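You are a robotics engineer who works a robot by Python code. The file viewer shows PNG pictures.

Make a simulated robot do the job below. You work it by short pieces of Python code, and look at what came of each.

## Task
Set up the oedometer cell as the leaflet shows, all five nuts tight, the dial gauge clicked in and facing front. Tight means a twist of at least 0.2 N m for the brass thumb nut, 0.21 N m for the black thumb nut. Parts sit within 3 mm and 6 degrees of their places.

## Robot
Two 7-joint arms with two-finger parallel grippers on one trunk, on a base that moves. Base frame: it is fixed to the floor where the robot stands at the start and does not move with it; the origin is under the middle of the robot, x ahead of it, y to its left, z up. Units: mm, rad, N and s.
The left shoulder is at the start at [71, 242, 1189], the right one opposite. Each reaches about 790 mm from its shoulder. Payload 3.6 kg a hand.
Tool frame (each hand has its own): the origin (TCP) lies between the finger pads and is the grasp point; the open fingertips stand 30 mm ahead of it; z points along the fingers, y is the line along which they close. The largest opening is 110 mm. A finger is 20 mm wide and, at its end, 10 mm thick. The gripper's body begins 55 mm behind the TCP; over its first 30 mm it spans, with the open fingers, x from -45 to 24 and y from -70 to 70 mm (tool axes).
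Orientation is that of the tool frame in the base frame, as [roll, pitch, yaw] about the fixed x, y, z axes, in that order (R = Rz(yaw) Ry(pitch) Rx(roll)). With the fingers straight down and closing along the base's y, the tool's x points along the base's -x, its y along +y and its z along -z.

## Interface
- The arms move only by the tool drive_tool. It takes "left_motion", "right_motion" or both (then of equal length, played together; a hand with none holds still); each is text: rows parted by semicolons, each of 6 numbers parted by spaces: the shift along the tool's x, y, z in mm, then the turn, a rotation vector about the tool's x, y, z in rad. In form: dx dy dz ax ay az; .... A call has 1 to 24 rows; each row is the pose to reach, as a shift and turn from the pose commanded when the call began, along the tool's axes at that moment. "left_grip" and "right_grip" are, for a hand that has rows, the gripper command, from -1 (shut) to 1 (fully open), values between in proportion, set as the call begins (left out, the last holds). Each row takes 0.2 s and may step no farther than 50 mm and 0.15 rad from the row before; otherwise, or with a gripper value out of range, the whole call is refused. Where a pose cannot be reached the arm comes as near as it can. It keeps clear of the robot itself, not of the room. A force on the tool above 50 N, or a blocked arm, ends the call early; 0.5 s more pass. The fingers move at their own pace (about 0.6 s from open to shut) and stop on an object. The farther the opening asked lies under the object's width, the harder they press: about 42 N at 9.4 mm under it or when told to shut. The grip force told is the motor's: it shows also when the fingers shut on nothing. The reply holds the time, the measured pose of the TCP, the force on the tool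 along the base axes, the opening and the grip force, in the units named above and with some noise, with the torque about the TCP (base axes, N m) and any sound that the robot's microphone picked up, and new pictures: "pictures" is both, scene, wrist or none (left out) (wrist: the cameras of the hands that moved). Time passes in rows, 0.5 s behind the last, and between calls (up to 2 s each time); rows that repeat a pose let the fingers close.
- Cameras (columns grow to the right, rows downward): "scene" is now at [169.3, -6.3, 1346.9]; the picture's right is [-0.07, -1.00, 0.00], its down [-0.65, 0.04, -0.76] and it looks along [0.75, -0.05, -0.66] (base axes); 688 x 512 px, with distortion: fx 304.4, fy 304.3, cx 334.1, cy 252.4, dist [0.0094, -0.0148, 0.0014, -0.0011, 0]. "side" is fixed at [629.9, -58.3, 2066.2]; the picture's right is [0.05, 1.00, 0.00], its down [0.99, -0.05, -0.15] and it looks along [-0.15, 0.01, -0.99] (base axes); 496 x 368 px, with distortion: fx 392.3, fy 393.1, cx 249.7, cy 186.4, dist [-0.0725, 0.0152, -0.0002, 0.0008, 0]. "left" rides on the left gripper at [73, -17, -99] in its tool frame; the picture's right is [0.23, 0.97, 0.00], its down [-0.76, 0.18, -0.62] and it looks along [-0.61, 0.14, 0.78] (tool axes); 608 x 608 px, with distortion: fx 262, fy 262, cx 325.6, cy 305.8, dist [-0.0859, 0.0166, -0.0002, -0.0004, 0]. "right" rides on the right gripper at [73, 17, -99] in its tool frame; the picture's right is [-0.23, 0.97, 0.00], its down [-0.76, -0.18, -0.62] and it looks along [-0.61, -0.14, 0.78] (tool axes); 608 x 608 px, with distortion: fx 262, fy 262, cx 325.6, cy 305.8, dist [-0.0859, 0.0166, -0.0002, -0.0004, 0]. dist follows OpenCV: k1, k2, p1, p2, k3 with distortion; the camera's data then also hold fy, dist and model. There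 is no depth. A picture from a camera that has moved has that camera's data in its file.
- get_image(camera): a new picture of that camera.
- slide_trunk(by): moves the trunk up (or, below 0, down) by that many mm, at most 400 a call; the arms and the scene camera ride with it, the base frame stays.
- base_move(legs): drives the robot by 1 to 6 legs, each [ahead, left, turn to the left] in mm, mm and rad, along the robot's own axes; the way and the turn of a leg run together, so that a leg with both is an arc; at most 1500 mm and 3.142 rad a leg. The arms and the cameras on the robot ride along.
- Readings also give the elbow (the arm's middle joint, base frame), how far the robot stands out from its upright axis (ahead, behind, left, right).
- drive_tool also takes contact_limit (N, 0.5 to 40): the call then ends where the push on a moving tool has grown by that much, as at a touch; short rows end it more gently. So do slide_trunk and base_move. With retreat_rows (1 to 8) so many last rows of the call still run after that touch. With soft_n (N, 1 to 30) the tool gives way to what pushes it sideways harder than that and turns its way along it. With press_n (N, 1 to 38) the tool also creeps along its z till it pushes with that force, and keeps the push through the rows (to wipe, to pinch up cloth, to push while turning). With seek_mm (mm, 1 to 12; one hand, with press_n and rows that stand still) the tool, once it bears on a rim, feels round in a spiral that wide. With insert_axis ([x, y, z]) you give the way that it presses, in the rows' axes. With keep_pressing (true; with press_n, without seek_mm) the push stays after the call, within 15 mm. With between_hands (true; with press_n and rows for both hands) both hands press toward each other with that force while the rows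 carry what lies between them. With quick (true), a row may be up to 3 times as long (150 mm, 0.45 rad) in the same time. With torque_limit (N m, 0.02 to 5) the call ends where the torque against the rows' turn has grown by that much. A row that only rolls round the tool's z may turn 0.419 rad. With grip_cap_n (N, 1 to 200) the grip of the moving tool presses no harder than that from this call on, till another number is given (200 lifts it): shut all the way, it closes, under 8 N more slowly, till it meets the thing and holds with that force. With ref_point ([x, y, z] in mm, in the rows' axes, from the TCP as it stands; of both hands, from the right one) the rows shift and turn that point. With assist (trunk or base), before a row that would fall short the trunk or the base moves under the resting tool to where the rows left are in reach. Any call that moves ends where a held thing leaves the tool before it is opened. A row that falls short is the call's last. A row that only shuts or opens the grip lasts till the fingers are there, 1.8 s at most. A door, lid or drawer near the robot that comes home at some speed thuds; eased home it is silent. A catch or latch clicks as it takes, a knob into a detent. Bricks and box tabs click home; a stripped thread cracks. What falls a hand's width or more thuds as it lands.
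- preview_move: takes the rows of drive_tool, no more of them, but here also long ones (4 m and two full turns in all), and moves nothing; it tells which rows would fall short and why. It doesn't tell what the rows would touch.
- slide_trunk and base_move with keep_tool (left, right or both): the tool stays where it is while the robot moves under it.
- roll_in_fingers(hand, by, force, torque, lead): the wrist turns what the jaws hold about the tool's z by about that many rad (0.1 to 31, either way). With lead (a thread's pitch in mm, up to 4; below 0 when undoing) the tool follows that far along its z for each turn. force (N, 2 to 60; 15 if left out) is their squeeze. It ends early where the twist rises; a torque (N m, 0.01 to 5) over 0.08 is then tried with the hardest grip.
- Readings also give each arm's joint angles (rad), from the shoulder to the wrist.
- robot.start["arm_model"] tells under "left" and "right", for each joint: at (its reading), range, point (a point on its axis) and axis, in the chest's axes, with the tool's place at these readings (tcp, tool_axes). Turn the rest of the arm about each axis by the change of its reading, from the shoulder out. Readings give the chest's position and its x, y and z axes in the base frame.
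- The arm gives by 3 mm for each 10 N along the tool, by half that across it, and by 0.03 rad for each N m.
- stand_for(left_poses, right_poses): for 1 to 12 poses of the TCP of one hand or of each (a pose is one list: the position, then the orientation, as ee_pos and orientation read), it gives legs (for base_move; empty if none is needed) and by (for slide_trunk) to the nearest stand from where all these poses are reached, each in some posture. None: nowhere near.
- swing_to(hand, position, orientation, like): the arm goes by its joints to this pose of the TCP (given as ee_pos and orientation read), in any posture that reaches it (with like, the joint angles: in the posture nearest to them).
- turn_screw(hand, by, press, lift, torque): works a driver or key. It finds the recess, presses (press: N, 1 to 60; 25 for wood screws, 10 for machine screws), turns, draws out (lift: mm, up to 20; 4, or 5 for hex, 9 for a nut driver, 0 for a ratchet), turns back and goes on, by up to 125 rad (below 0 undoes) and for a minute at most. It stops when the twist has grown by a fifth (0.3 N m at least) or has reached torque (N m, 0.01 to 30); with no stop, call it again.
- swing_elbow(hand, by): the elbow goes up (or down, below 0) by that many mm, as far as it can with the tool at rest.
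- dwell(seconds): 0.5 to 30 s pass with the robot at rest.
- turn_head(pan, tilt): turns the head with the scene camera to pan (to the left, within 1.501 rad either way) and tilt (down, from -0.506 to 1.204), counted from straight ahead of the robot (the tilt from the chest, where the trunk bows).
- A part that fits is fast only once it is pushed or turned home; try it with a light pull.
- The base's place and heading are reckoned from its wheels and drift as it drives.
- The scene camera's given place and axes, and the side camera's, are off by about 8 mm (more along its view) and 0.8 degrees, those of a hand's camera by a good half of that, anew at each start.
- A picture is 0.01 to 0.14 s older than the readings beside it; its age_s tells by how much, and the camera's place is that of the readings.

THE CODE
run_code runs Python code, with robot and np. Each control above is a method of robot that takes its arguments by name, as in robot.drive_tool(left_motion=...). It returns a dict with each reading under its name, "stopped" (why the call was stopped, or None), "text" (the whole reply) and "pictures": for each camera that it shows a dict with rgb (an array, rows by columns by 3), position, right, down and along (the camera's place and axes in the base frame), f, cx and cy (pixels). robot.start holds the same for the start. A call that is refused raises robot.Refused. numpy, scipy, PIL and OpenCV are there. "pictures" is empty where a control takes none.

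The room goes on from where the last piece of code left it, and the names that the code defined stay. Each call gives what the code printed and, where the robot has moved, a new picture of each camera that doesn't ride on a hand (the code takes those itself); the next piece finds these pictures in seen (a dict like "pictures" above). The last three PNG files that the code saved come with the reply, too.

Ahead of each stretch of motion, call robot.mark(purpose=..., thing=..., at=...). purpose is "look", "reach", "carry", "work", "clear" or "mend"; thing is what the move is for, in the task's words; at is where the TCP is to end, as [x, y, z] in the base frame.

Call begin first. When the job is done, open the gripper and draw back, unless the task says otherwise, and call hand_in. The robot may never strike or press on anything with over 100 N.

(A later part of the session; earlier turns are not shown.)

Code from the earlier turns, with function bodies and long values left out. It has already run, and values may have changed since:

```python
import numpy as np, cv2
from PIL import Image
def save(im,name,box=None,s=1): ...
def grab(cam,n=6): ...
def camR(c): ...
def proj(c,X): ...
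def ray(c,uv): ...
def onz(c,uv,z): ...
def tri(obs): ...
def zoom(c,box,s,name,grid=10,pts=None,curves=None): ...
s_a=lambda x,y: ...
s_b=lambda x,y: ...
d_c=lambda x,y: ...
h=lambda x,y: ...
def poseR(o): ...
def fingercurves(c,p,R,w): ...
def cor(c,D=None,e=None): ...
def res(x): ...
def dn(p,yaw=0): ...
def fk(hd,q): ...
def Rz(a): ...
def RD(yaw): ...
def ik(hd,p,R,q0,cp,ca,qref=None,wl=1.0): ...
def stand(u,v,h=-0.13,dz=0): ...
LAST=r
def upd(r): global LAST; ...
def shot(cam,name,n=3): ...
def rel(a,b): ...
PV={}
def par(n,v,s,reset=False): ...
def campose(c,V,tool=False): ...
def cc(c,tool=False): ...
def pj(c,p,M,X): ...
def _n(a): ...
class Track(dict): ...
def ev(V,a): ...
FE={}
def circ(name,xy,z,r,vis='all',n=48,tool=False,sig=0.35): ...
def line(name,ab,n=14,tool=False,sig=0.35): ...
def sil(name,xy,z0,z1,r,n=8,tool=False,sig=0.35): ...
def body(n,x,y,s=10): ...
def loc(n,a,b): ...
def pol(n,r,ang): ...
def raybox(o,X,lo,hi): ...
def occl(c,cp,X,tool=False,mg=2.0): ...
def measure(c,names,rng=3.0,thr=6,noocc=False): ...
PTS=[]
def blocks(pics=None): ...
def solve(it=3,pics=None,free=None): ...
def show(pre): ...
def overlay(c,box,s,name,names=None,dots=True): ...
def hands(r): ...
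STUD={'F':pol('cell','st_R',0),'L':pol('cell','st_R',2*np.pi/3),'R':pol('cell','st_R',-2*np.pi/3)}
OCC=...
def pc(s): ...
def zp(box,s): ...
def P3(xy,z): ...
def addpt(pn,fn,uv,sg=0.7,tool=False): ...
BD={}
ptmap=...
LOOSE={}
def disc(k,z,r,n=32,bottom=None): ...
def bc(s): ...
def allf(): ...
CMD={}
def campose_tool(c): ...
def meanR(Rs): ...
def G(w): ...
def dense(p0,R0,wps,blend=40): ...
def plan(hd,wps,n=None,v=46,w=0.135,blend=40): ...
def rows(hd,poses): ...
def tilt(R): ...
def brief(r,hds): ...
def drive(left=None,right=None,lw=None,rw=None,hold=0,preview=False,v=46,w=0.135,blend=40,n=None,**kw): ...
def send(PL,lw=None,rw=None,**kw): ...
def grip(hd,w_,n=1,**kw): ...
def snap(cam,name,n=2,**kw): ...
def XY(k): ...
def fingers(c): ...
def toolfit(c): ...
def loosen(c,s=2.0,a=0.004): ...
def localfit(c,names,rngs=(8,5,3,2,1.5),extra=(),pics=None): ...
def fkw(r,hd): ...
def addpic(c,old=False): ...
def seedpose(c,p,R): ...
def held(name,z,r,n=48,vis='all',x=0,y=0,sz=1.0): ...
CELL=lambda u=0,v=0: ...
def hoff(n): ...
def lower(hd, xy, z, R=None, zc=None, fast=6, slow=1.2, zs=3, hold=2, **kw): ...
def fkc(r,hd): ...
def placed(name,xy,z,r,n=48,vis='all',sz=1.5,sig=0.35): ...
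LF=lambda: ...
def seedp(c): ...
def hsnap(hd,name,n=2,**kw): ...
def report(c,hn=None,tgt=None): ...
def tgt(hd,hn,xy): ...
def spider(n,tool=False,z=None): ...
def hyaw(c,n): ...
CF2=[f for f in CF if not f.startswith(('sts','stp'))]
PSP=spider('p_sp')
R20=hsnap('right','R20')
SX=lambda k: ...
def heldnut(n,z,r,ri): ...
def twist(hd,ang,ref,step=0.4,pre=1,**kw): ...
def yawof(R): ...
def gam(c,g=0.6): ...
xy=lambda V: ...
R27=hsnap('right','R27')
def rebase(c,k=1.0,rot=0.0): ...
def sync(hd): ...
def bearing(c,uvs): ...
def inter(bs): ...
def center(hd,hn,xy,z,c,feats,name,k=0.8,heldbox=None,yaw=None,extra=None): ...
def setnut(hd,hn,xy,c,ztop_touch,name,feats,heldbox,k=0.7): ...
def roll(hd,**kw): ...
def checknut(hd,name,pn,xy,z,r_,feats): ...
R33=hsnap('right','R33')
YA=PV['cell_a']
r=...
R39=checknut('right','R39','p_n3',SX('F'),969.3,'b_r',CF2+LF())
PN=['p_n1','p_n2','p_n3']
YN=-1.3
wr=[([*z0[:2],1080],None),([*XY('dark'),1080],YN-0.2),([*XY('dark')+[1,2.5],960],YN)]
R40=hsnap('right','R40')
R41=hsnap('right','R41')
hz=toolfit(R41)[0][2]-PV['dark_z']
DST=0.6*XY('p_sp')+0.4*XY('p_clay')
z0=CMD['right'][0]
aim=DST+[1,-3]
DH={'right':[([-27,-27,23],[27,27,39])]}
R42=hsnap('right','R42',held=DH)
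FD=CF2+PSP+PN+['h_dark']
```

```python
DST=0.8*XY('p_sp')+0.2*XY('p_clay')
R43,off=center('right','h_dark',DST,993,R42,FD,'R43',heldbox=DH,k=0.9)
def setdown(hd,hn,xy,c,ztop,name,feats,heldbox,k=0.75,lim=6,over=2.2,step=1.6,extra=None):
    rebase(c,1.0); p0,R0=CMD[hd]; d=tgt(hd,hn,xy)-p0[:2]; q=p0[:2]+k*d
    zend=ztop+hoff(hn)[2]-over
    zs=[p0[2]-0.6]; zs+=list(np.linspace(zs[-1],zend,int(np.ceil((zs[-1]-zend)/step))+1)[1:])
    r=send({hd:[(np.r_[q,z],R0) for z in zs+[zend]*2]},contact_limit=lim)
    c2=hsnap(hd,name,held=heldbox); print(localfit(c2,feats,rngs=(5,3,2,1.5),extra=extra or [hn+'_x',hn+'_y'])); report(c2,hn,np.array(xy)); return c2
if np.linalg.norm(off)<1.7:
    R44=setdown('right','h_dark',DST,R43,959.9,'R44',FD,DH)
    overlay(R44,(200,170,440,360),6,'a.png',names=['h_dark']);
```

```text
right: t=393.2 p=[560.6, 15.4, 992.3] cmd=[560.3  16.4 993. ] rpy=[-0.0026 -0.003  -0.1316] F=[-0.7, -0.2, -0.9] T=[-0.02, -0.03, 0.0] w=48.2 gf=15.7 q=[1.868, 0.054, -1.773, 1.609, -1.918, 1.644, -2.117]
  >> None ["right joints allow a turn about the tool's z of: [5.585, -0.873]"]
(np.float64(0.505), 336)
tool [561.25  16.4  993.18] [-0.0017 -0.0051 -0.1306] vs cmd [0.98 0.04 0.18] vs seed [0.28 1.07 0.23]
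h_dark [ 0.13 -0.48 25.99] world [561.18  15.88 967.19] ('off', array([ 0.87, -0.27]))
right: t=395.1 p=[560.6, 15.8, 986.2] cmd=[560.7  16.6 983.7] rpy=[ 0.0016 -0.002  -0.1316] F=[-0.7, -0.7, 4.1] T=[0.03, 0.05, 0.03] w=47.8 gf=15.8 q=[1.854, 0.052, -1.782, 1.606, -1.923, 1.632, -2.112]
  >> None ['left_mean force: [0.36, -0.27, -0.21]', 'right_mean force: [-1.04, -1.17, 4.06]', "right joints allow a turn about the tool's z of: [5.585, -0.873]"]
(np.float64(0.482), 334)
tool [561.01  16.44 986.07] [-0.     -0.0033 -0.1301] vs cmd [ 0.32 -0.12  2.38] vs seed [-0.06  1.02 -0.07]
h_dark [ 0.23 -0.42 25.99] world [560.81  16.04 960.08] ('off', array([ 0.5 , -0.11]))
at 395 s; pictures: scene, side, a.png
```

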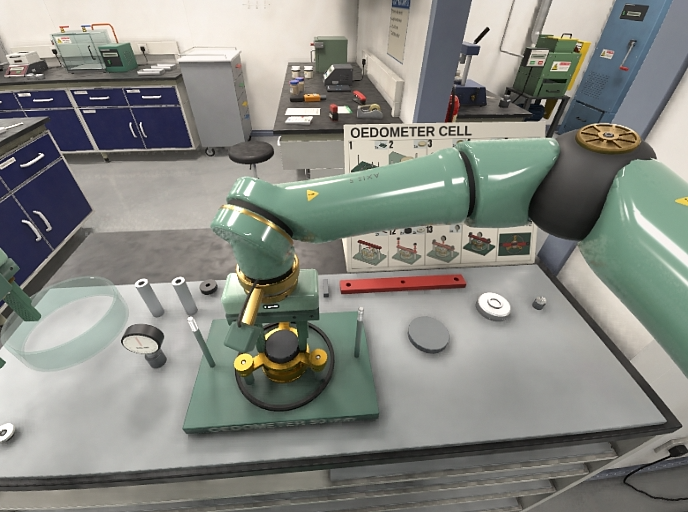

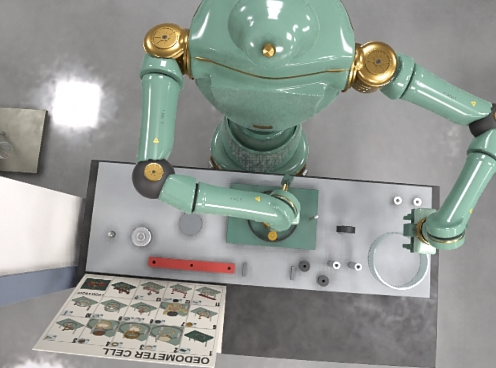

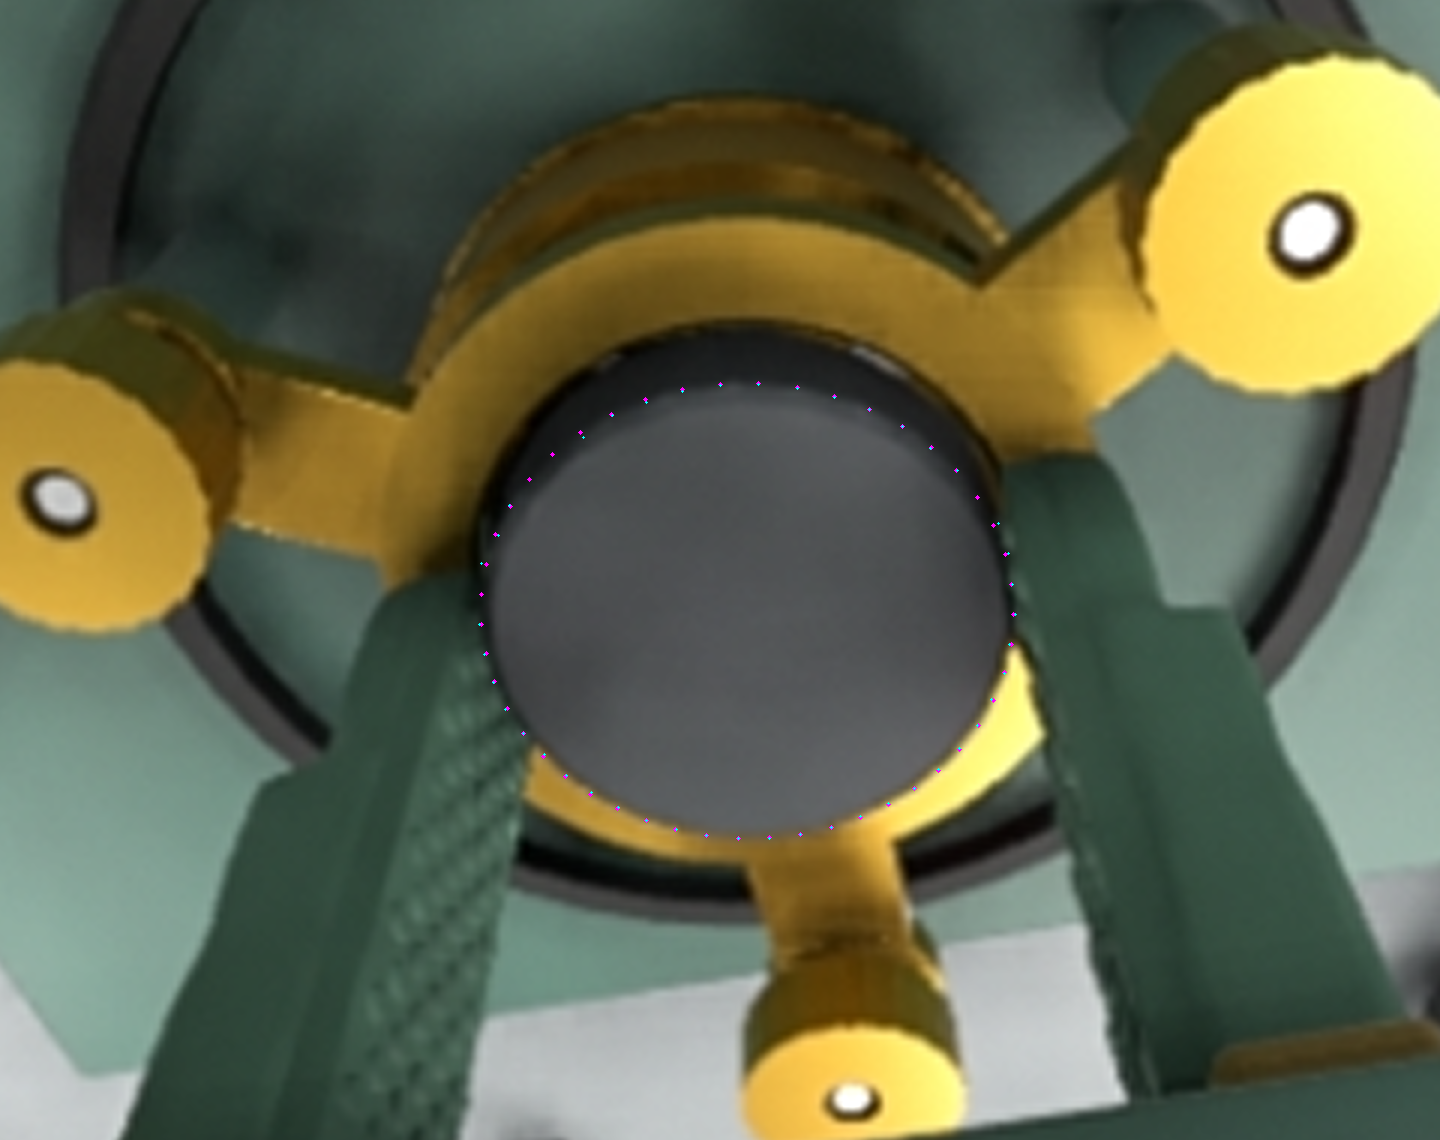

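```python
robot.mark(purpose='clear',thing='dark porous stone',at=[*DST,1080])
grip('right',73)
R45=hsnap('right','R45')
placed('p_dark',DST,960,'dark_r')
print(localfit(R45,CF2+PSP+PN+['p_dark'],rngs=(5,3,2,1.5),extra=['p_dark'])); show('p_dark'); report(R45)
rebase(R45,0.7,rot=0.5)
YN=-0.8
robot.mark(purpose='reach',thing='loading cap',at=[*XY('cap'),933])
z0=CMD['right'][0]
wr=[([*z0[:2],1080],YA),([*XY('cap'),1080],YN),([*XY('cap')+[0,2],962],YN)]
drive(right=wr,blend=55); print(LAST['right_elbow'])
R46=hsnap('right','R46',n=3)
print(localfit(R46,LF()+CF2,rngs=(6,4,3,2,1.5))); report(R46)
overlay(R46,(190,180,440,380),6,'a.png');
a=zoom(R27,(480,95,608,235),6,None,grid=0); b=zoom(R33,(135,190,263,330),6,None,grid=0); Image.fromarray(np.hstack([a,b])).save('b.png')
```

```text
right: t=396.6 p=[562.1, 16.4, 986.4] cmd=[560.7  16.6 983.7] rpy=[-0.0006 -0.002  -0.1296] F=[-0.3, -0.2, 0.6] T=[0.0, -0.02, 0.01] w=72.9 gf=0.0 q=[1.854, 0.051, -1.782, 1.604, -1.923, 1.632, -2.114]
  >> None ['left_mean force: [0.0, 0.11, -0.03]', 'right_mean force: [-0.62, -0.39, 1.16]', "right joints allow a turn about the tool's z of: [5.585, -0.873]"]
(np.float64(0.577), 388)
p_dark_x=560.66(0.13)  p_dark_y=16.34(0.073)  p_dark_z=958.07(0.2)
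tool [561.75  16.76 985.5 ] [-0.0004 -0.0022 -0.1286] vs cmd [1.06 0.21 1.81] vs seed [-0.14  0.81 -0.56]
right: t=399.8 p=[599.9, -374.2, 960.8] cmd=[ 600.1 -372.6  962. ] rpy=[-0.0006 -0.008  -0.8046] F=[-0.2, -0.5, -0.5] T=[-0.03, 0.03, -0.01] w=72.9 gf=0.0 q=[1.89, 0.939, -1.957, 1.63, -1.951, 1.58, -2.281]
  >> None ["right joints allow a turn about the tool's z of: [5.76, -0.698]"]
[341.9, -487.5, 1218.9]
(np.float64(0.723), 55)
tool [ 600.87 -374.73  961.01] [-0.0002 -0.0063 -0.8007] vs cmd [ 0.8  -2.1  -0.99] vs seed [ 0.98  0.04 -0.5 ]
at 400 s; pictures: scene, side, a.png, b.png
```

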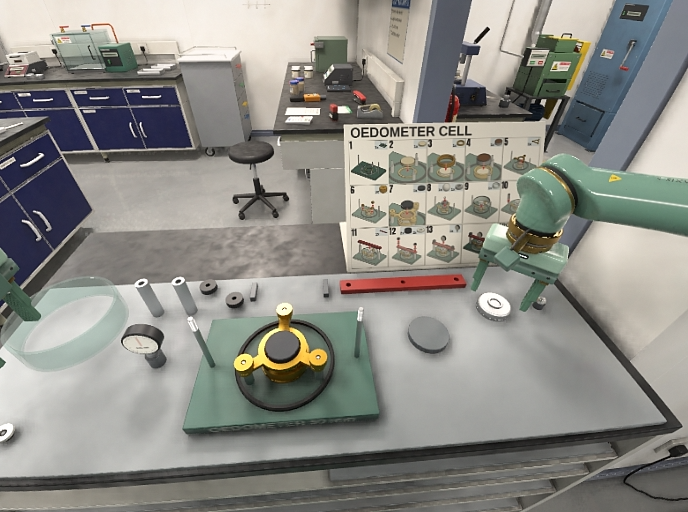

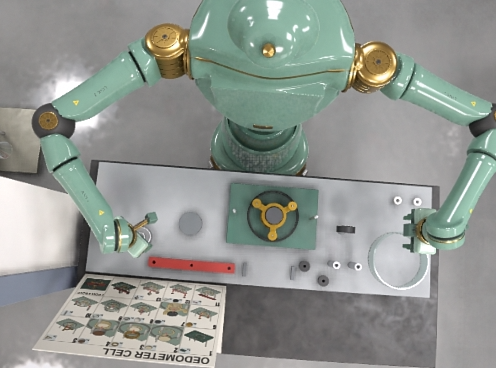

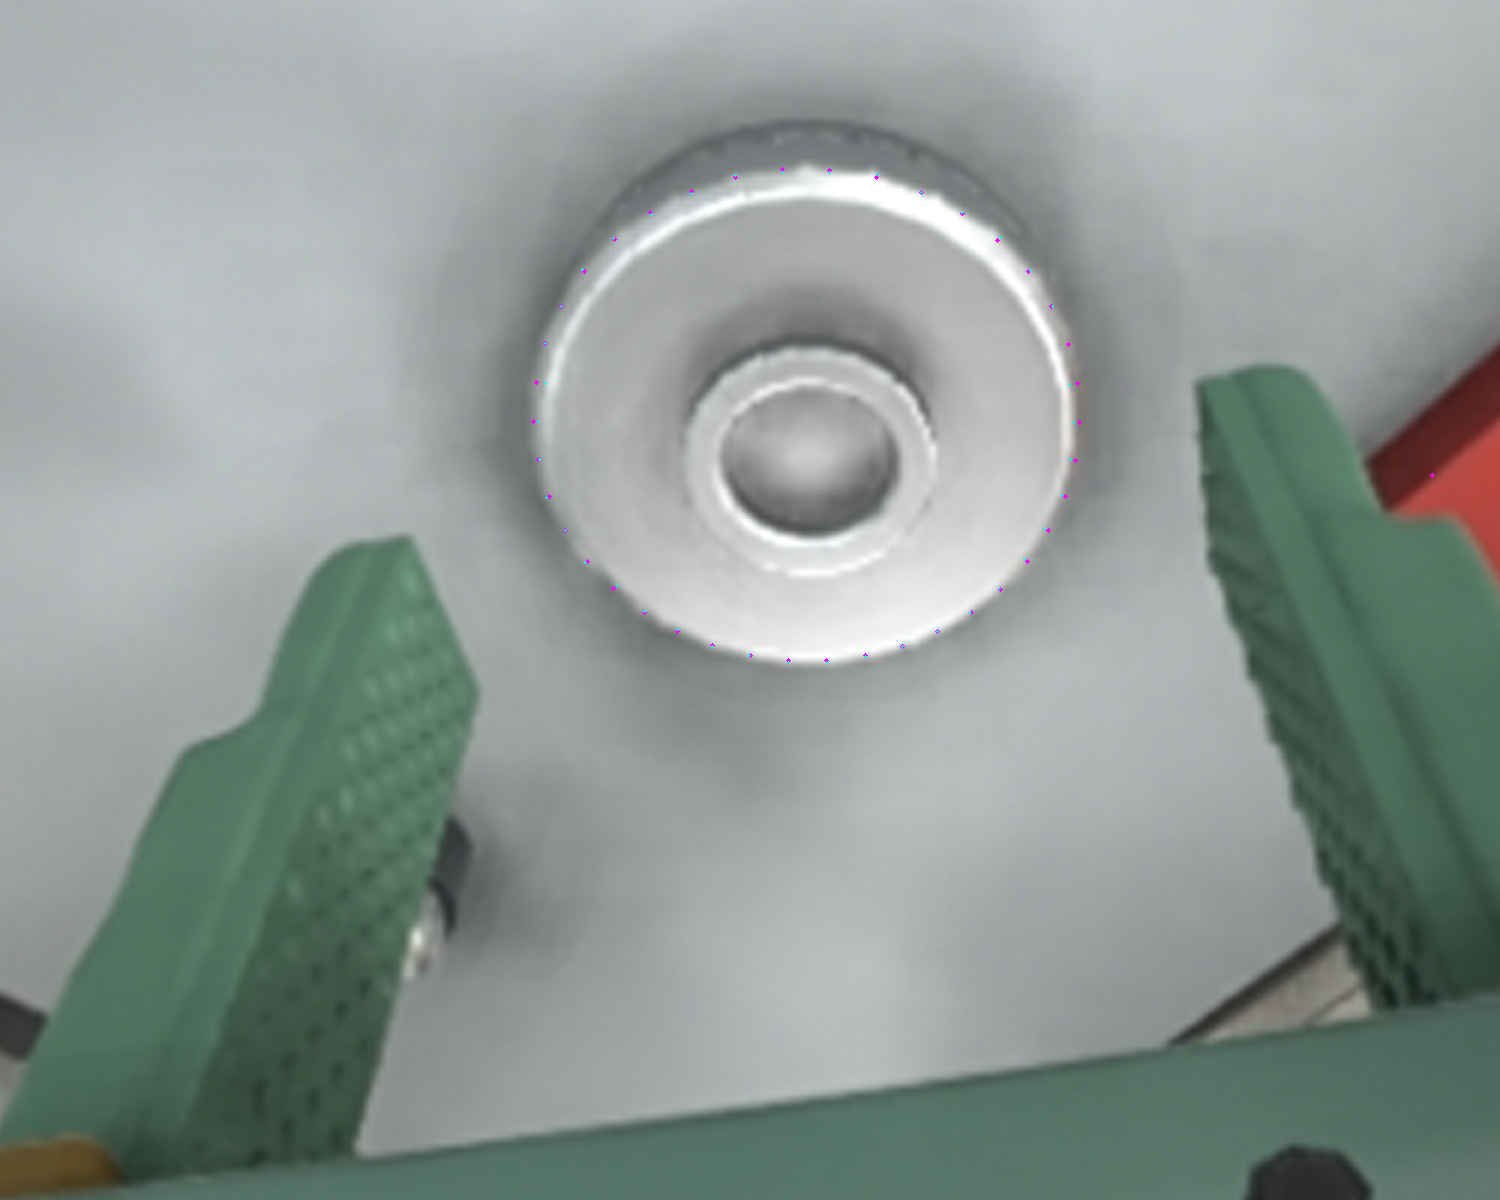

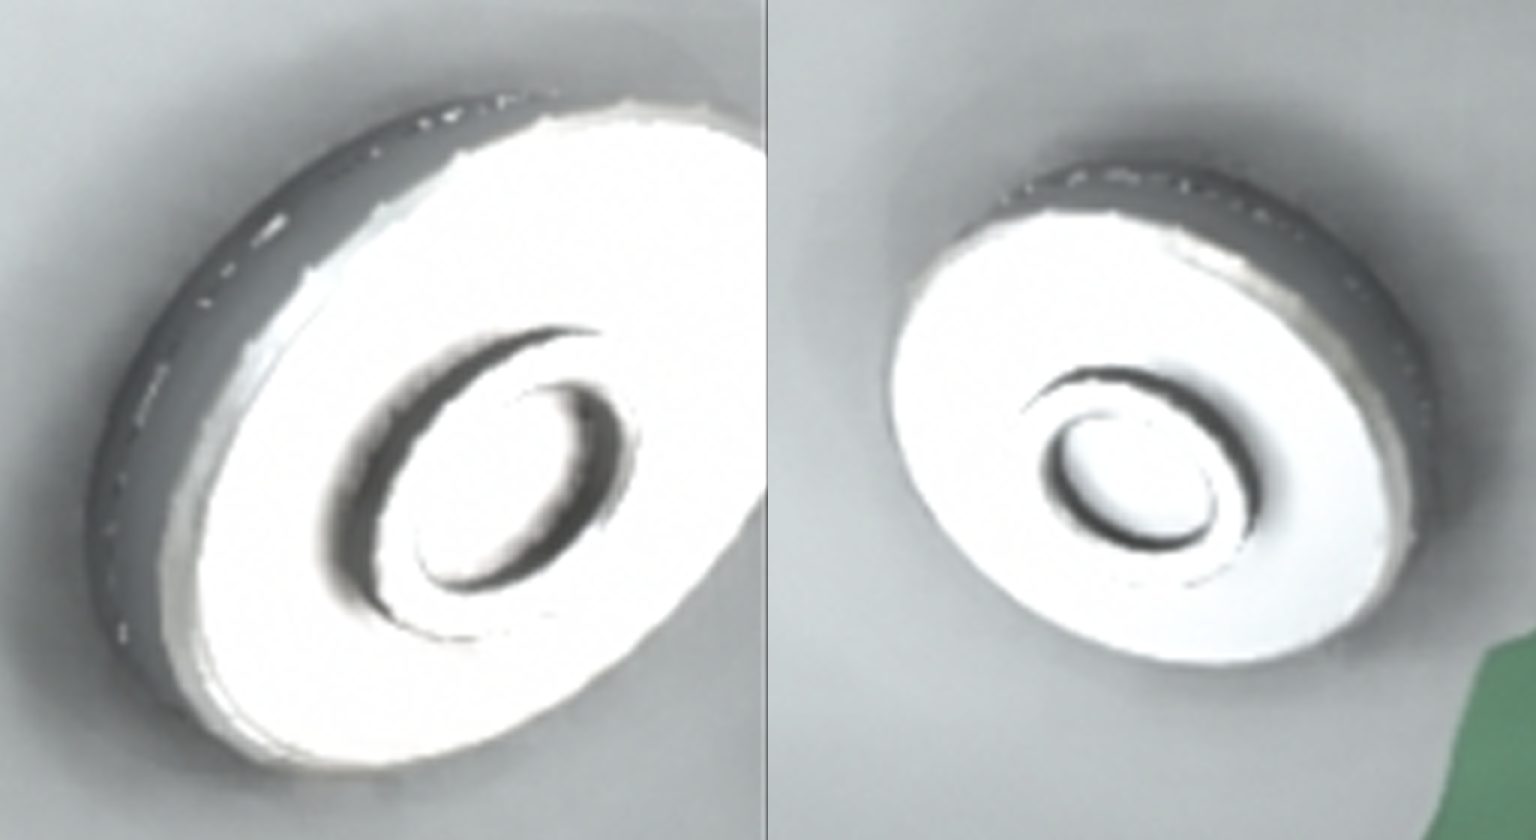

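```python
par('cap_ri',9.5,1); circ('cap_in',BD['cap'],'cap_z2','cap_ri',n=24); LOOSE['cap'].append('cap_in')
for rng in (3,2,1.5):
    for c in (R46,R33,R27,R20): measure(c,LOOSE['cap'],rng)
    solve(2,pics=['R46','R33','R27','R20'],free=lambda k:k.startswith('cap_') or (k.startswith('e_R46') and len(k)==7))
show('cap_'); report(R46)
rebase(R46,0.8,rot=0.5)
drive(right=[([*XY('cap'),932.5],YN)],v=20)
grip('right',53)
R47=hsnap('right','R47'); print(localfit(R47,LOOSE['cap']+LOOSE['beam'],rngs=(5,3,2,1.5))); report(R47); hz=toolfit(R47)[0][2]-PV['cap_z']; print(hz)
LOOSE.pop('cap')
rebase(R47,0.7)
DST=0.7*XY('p_dark')+0.3*CELL()
robot.mark(purpose='carry',thing='loading cap',at=[*DST,993])
z0=CMD['right'][0]
aim=DST+[1.5,-2]
drive(right=[([*z0[:2],1088],None),([*aim,1088],YA-0.03),([*aim,1005],YA)],blend=55)
CH={'right':[([-31,-31,17],[31,31,38])]}
R48=hsnap('right','R48',held=CH)
held('h_cap',hz,'cap_r',sz=0.3); circ('h_cap_in',lambda V:(V['h_cap_x'],V['h_cap_y']),lambda V:V['h_cap_z']-(V['cap_z2']-V['cap_z']),'cap_ri',n=24,tool=True); FE['h_cap_in']['noocc']=True
FC=CF2+PSP+PN+['h_cap','h_cap_in']
print(localfit(R48,FC,rngs=(6,4,3,2,1.5),extra=['h_cap'])); report(R48,'h_cap',DST)
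overlay(R48,(130,120,500,400),4,'a.png');
```

```text
cap_x=600.10(0.037)  cap_y=-374.52(0.033)  cap_z=909.92(0.055)  cap_z2=914.75(0.07)  cap_r=28.52(0.03)  cap_ri=9.02(0.034)
tool [ 600.71 -374.79  960.91] [ 0.0006 -0.0065 -0.8014] vs cmd [ 0.65 -2.16 -1.09] vs seed [ 0.82 -0.02 -0.6 ]
right: t=400.8 p=[601.4, -373.7, 932.6] cmd=[ 600.1 -374.5  932.5] rpy=[ 0.0004 -0.006  -0.8036] F=[0.1, 0.4, -0.2] T=[0.02, -0.02, 0.03] w=72.9 gf=0.0 q=[1.822, 0.925, -1.955, 1.607, -1.96, 1.511, -2.253]
  >> None ["right joints allow a turn about the tool's z of: [5.76, -0.698]"]
right: t=401.4 p=[601.0, -373.8, 933.0] cmd=[ 600.1 -374.5  932.5] rpy=[-0.0066  0.     -0.8016] F=[-0.7, -0.3, 0.2] T=[-0.08, 0.03, -0.02] w=57.4 gf=17.6 q=[1.824, 0.92, -1.957, 1.6, -1.955, 1.522, -2.262]
  >> None ['left_mean force: [0.33, 0.08, -0.14]', 'right_mean force: [-0.01, -0.31, 0.14]', "right joints allow a turn about the tool's z of: [5.76, -0.698]"]
(np.float64(0.866), 71)
tool [ 600.69 -374.5   932.04] [-0.0039  0.002  -0.8041] vs cmd [ 0.59  0.02 -0.46] vs seed [-0.21 -0.71 -0.37]
22.12002620076487
right: t=404.9 p=[562.3, 15.8, 1002.7] cmd=[ 561.8   14.  1005. ] rpy=[-0.0016  0.003  -0.1346] F=[-0.1, 0.3, -2.4] T=[0.03, 0.01, 0.01] w=57.5 gf=18.2 q=[1.894, 0.051, -1.773, 1.597, -1.881, 1.648, -2.129]
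  >> None ["right joints allow a turn about the tool's z of: [5.585, -0.873]"]
(np.float64(0.576), 357)
tool [ 562.43   17.12 1002.53] [-0.0005  0.0028 -0.1341] vs cmd [ 0.63  3.08 -2.47] vs seed [-0.34  0.82 -0.56]
h_cap [ 0.53 -0.21 21.47] world [561.82  16.98 981.06] ('off', array([1.52, 0.94]))
at 405 s; pictures: scene, side, a.png
```

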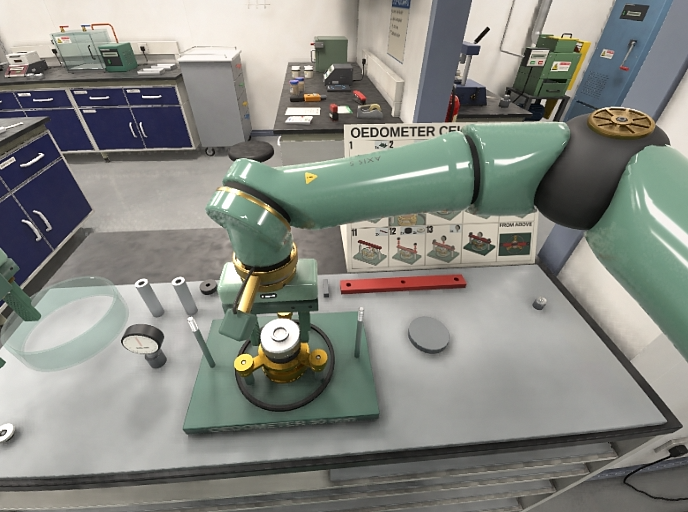

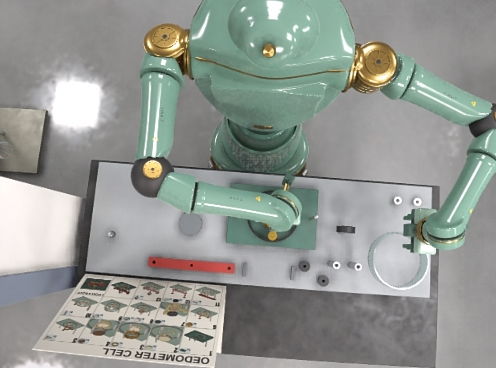

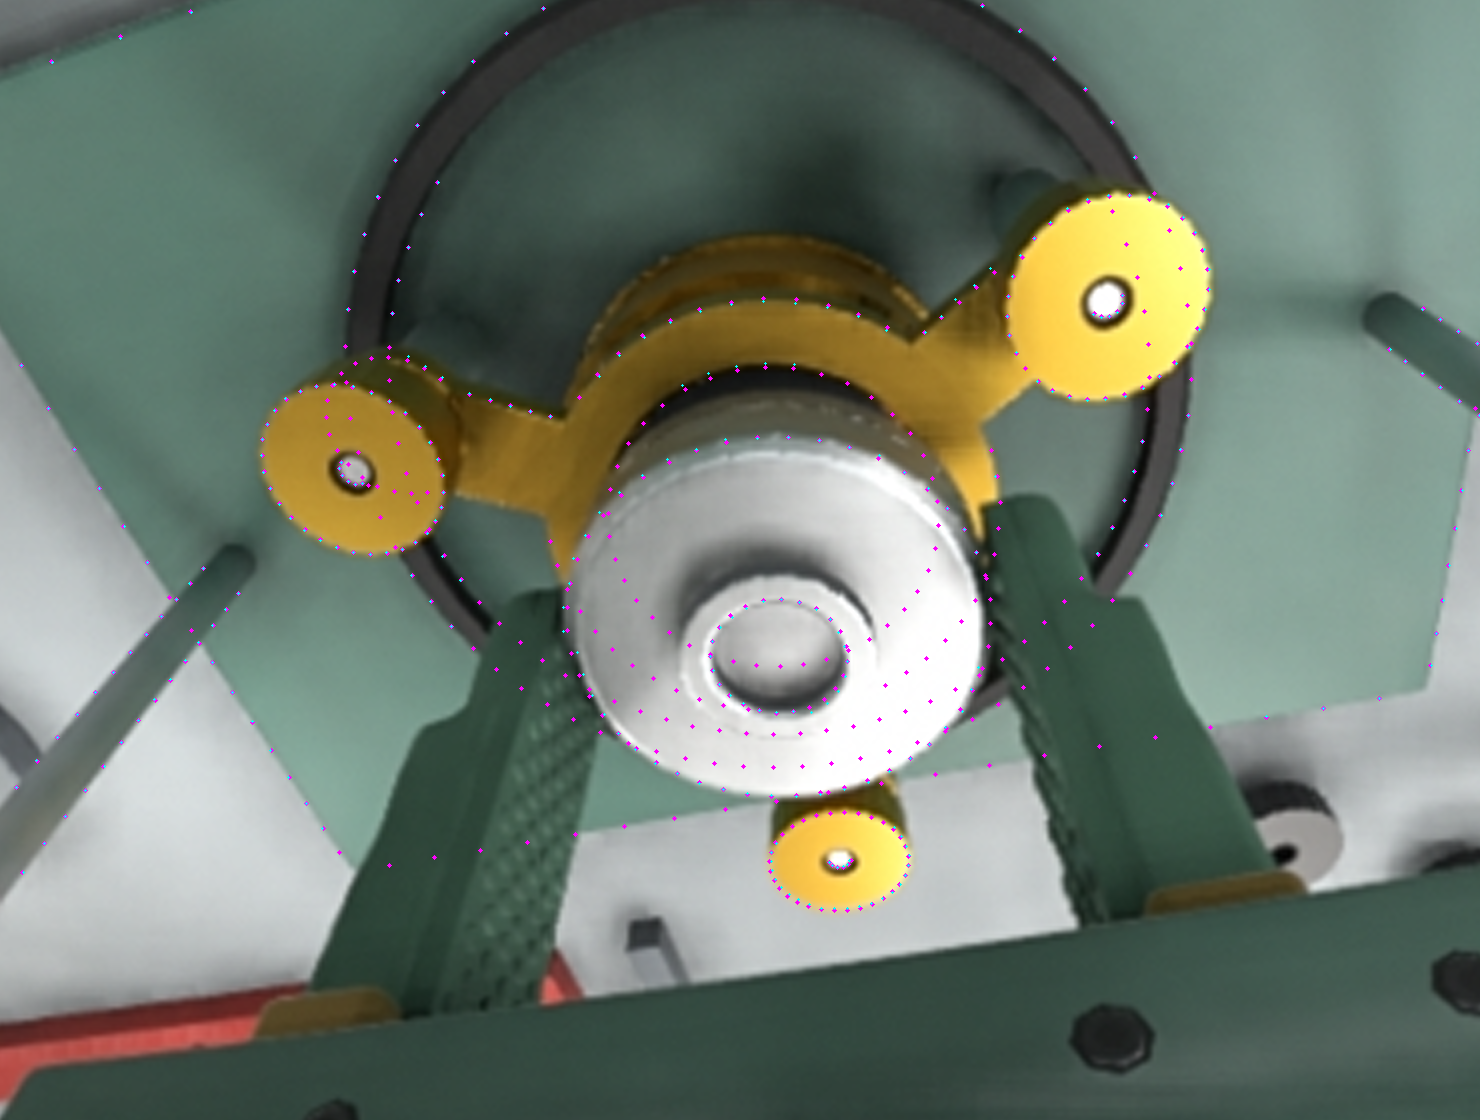

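```python
R49=setdown('right','h_cap',DST,R48,968.5,'R49',FC,CH,k=0.7,lim=5,over=1.5)
overlay(R49,(200,170,440,360),6,'a.png',names=['h_cap']);
Sx=snap('scene','Sz',4); zoom(Sx,(235,305,335,395),12,'b.png',grid=0);
```

```text
right: t=407.4 p=[560.6, 14.9, 993.1] cmd=[561.3  16.5 988.5] rpy=[ 0.0016  0.003  -0.1356] F=[0.7, 1.5, -0.1] T=[0.06, -0.05, -0.02] w=57.5 gf=18.2 q=[1.876, 0.058, -1.784, 1.614, -1.895, 1.627, -2.11]
  >> None ['left_mean force: [0.3, 0.1, -0.54]', 'right_mean force: [0.58, 0.79, -0.37]', "right joints allow a turn about the tool's z of: [5.585, -0.873]"]
(np.float64(0.587), 323)
tool [560.3   15.12 992.86] [ 0.002  0.002 -0.134] vs cmd [-1.03 -1.34  4.39] vs seed [ 0.05  0.34 -0.1 ]
h_cap [ 0.57 -0.21 21.47] world [559.68  15.04 971.39] ('off', array([-0.63, -1.  ]))
at 407 s; pictures: scene, side, a.png, b.png
```

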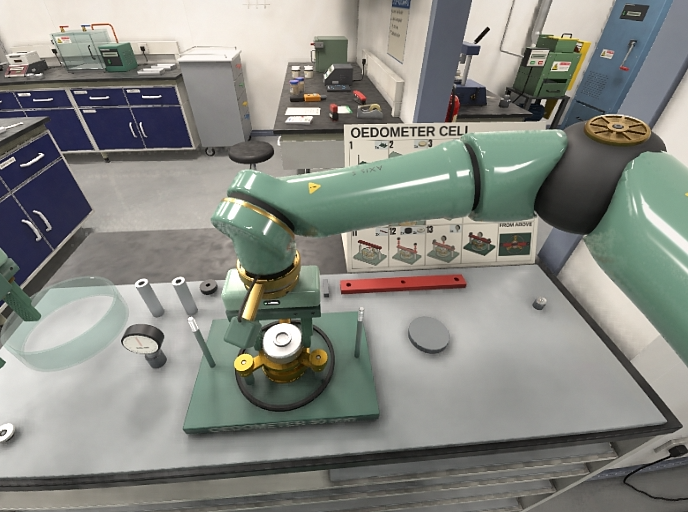

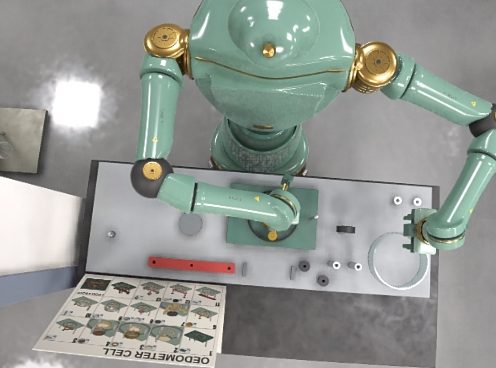

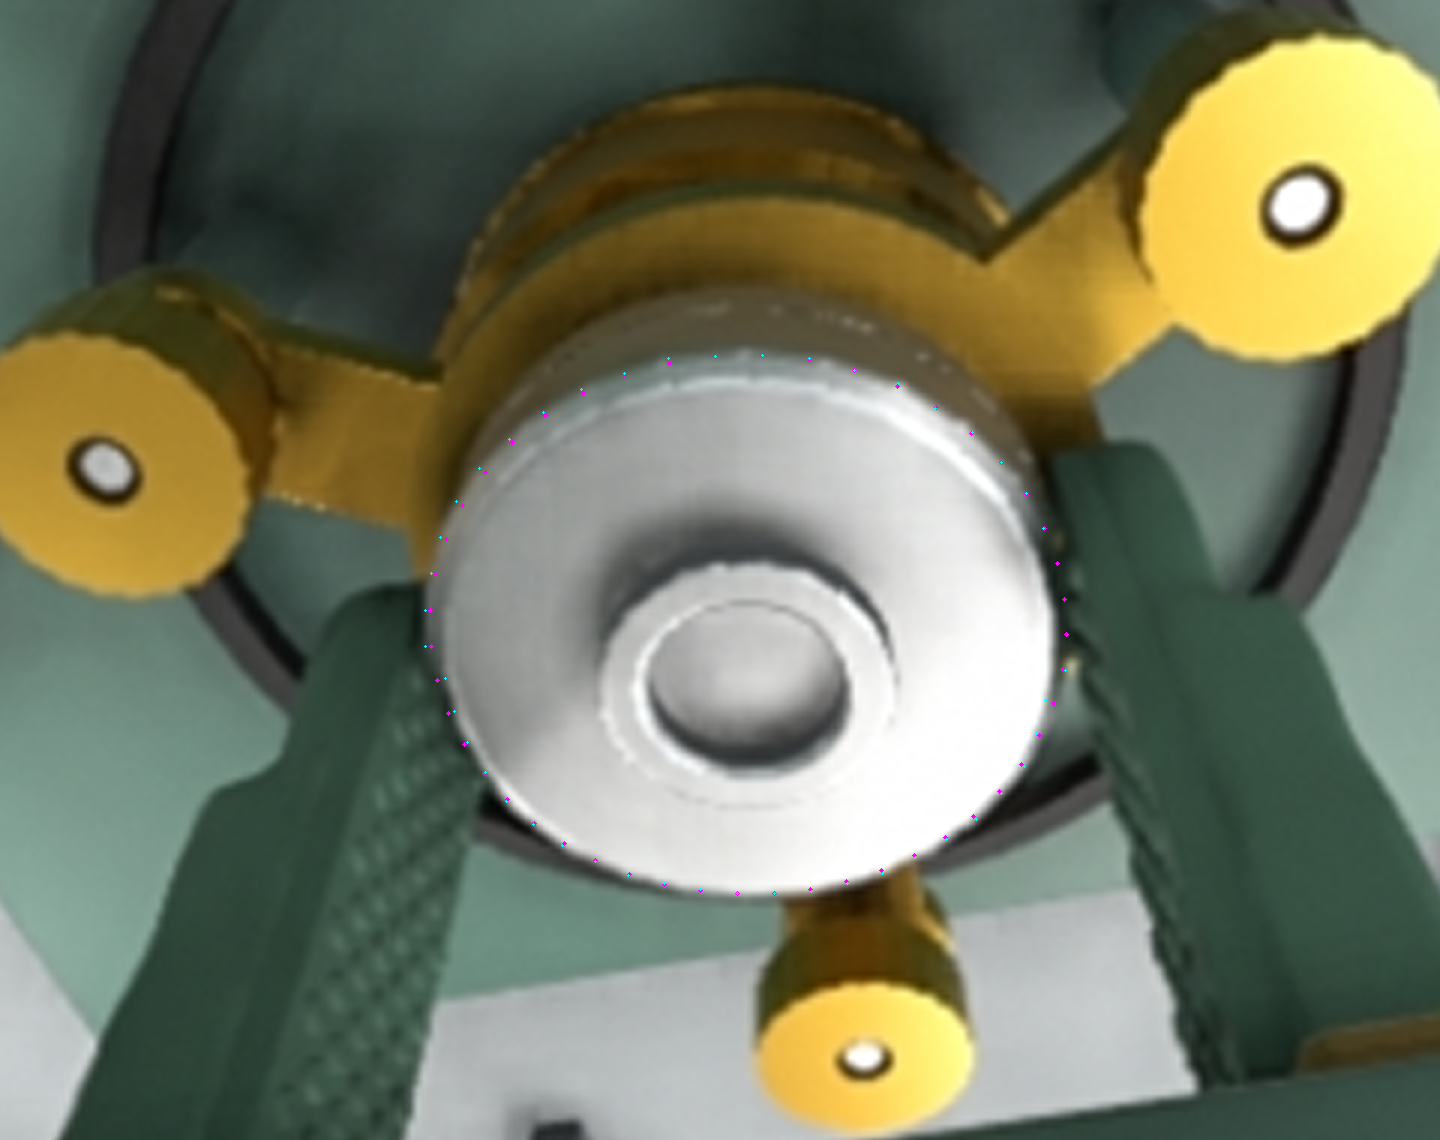

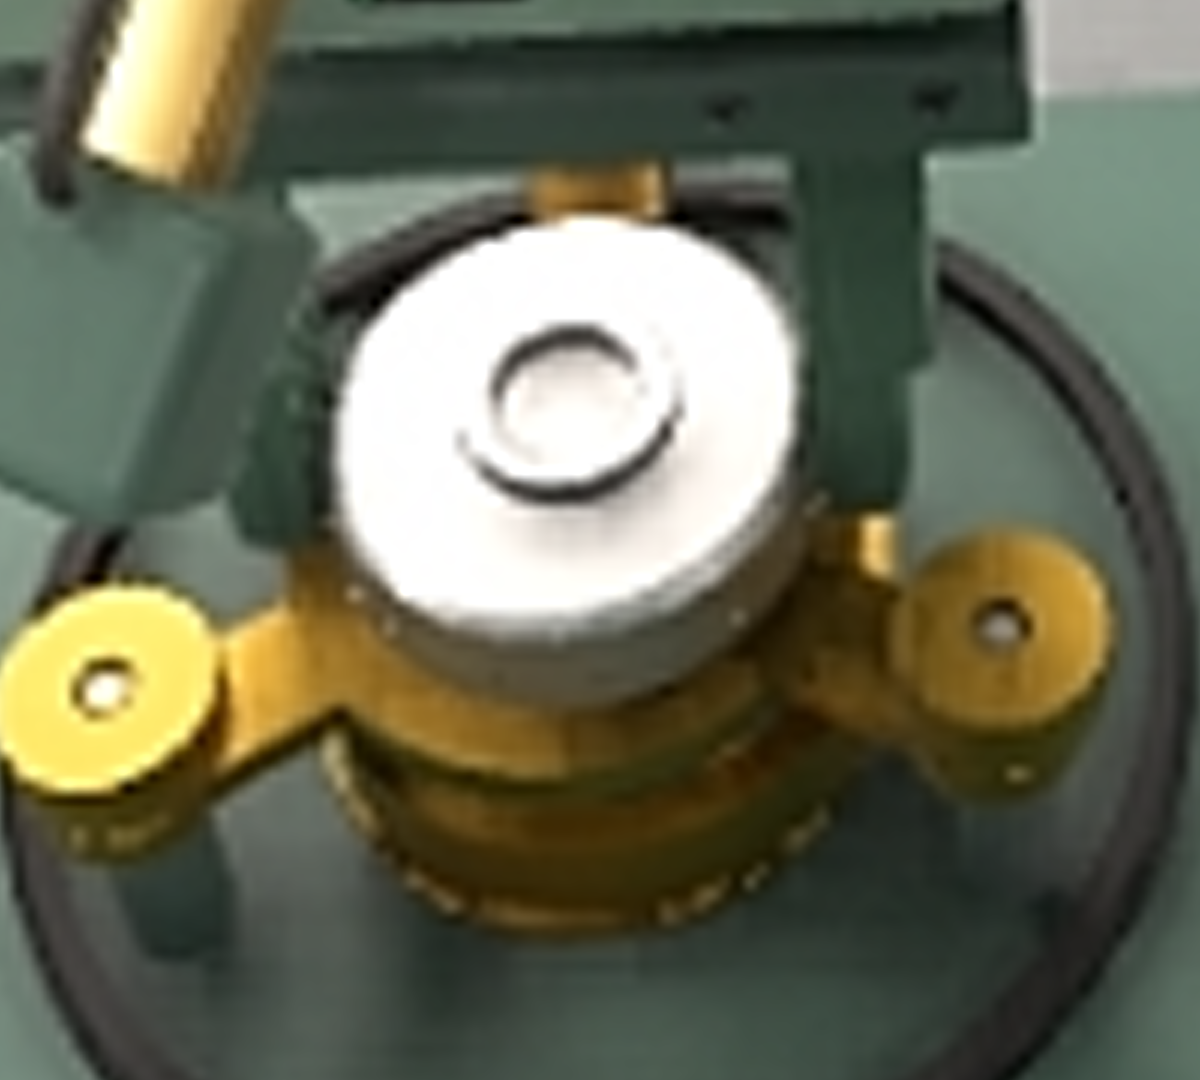

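```python
rebase(R49,1.0); p0,R0=CMD['right']; q=tgt('right','h_cap',XY('p_dark'))
r=send({'right':[(np.r_[q,p0[2]-dz],R0) for dz in (0,0.7,1.4,2,2,2)]},contact_limit=7)
R50=hsnap('right','R50',held=CH); print(localfit(R50,FC,rngs=(5,3,2,1.5),extra=['h_cap_x','h_cap_y'])); report(R50,'h_cap',XY('p_dark'))
```

```text
right: t=408.8 p=[560.9, 16.0, 990.3] cmd=[561.3  16.5 990.9] rpy=[-0.0016  0.003  -0.1336] F=[-0.5, 0.3, -0.8] T=[-0.05, 0.03, -0.02] w=57.5 gf=17.4 q=[1.873, 0.049, -1.789, 1.602, -1.895, 1.627, -2.114]
  >> None ['left_mean force: [0.1, 0.01, 0.45]', 'right_mean force: [-0.07, 0.41, -1.11]', "right joints allow a turn about the tool's z of: [5.585, -0.873]"]
(np.float64(0.623), 336)
tool [561.01  17.01 990.21] [-0.0022  0.004  -0.1343] vs cmd [-0.24  0.53 -0.65] vs seed [-0.01  0.85  0.3 ]
h_cap [ 0.58 -0.2  21.47] world [560.32  16.85 968.74] ('off', array([-0.34,  0.52]))
at 409 s; pictures: scene, side
```

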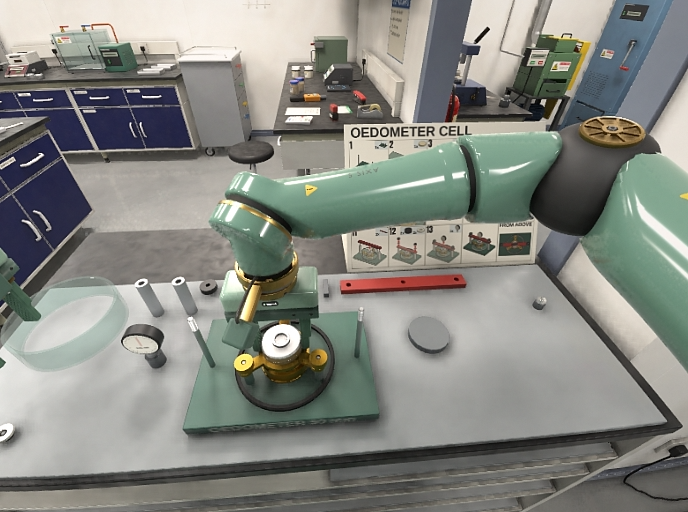

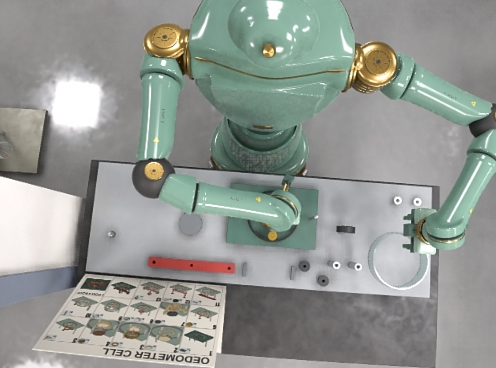

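```python
rebase(R50,1.0); p0,R0=CMD['right']
r=send({'right':[(np.r_[p0[:2],p0[2]-dz],R0) for dz in (0.8,1.6,2.2,2.2,2.2)]},contact_limit=6)
R51=hsnap('right','R51',held=CH); print(localfit(R51,FC,rngs=(5,3,2,1.5),extra=['h_cap_x','h_cap_y'])); report(R51,'h_cap',XY('p_dark'))
# ball model from earlier views
def sphere(name,xy,z,r,tool=False,sig=0.5):
    def f(V,t,cp):
        c0=np.array([*xy(V),ev(V,z)]); d=c0-cp; D=np.linalg.norm(d); d/=D; a=np.cross(d,[0,0,1.]); a/=np.linalg.norm(a); b=np.cross(d,a); R=ev(V,r)
        return c0-d*R*R/D+R*np.sqrt(1-(R/D)**2)*(np.outer(np.cos(t),a)+np.outer(np.sin(t),b))
    FE[name]=dict(f=f,ts=lambda V,cp:np.arange(20)*np.pi/10,tool=tool,sig=sig)
X,e=tri([(cc(R20),(917/2.5,100+613/2.5)),(cc(R27),(1101/2.5,100+470/2.5)),(cc(R40),(1410/2.5,707/2.5))]); print(X,e)
PTS[:]=[p for p in PTS if p[1] is not ptmap['ball']]
par('ball_x',X[0],2,True);par('ball_y',X[1],2,True);par('ball_z',X[2],2,True);par('ball_r',8,1)
sphere('ball_s',BD['ball'],'ball_z','ball_r')
par('bs_r',9,1.5);par('bs_z',907,3); circ('bs_b',BD['ball'],'mat','bs_r',vis='near',n=20); circ('bs_t',BD['ball'],'bs_z','bs_r',vis='near0',n=20,sig=0.7)
LOOSE['ball']=['ball_s','bs_b','bs_t']
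for rng in (3,2,1.5):
    for c in (R20,R27,R40): measure(c,LOOSE['ball'],rng)
    solve(2,pics=['R20','R27','R40'],free=lambda k:k.startswith(('ball_','bs_')))
show('ball bs_')
ims=[]
for c in (R20,R27,R40):
    u=proj(cc(c),[PV['ball_x'],PV['ball_y'],905])[0].astype(int); ims.append(overlay(c,(u[0]-27,u[1]-27,u[0]+27,u[1]+27),9,None,names=LOOSE['ball']))
Image.fromarray(np.hstack(ims)).save('a.png')
```

```text
right: t=410.0 p=[561.3, 15.8, 990.1] cmd=[561.  17. 988.] rpy=[-0.0016  0.003  -0.1336] F=[-0.4, 1.5, 3.4] T=[0.0, 0.01, 0.02] w=57.5 gf=17.7 q=[1.871, 0.049, -1.789, 1.6, -1.895, 1.625, -2.114]
  >> None ['left_mean force: [-0.18, 0.12, 0.02]', 'right_mean force: [-0.69, 0.76, 3.32]', "right joints allow a turn about the tool's z of: [5.585, -0.873]"]
(np.float64(0.605), 329)
tool [561.37  16.79 989.94] [-0.0011  0.0032 -0.1339] vs cmd [ 0.36 -0.22  1.94] vs seed [0.04 0.65 0.36]
h_cap [ 0.56 -0.17 21.47] world [560.72  16.68 968.47] ('off', array([0.06, 0.34]))
[ 587.30246539 -462.54827069  915.10047051] [[-0.2, 0.5], [0.5, -0.0], [-0.5, -0.5]]
ball_x=587.87(0.17)  ball_y=-463.67(0.11)  ball_z=913.33(0.23)  ball_r=7.32(0.068)  bs_r=8.68(0.14)  bs_z=902.01(0.98)
at 410 s; pictures: scene, side, a.png
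```

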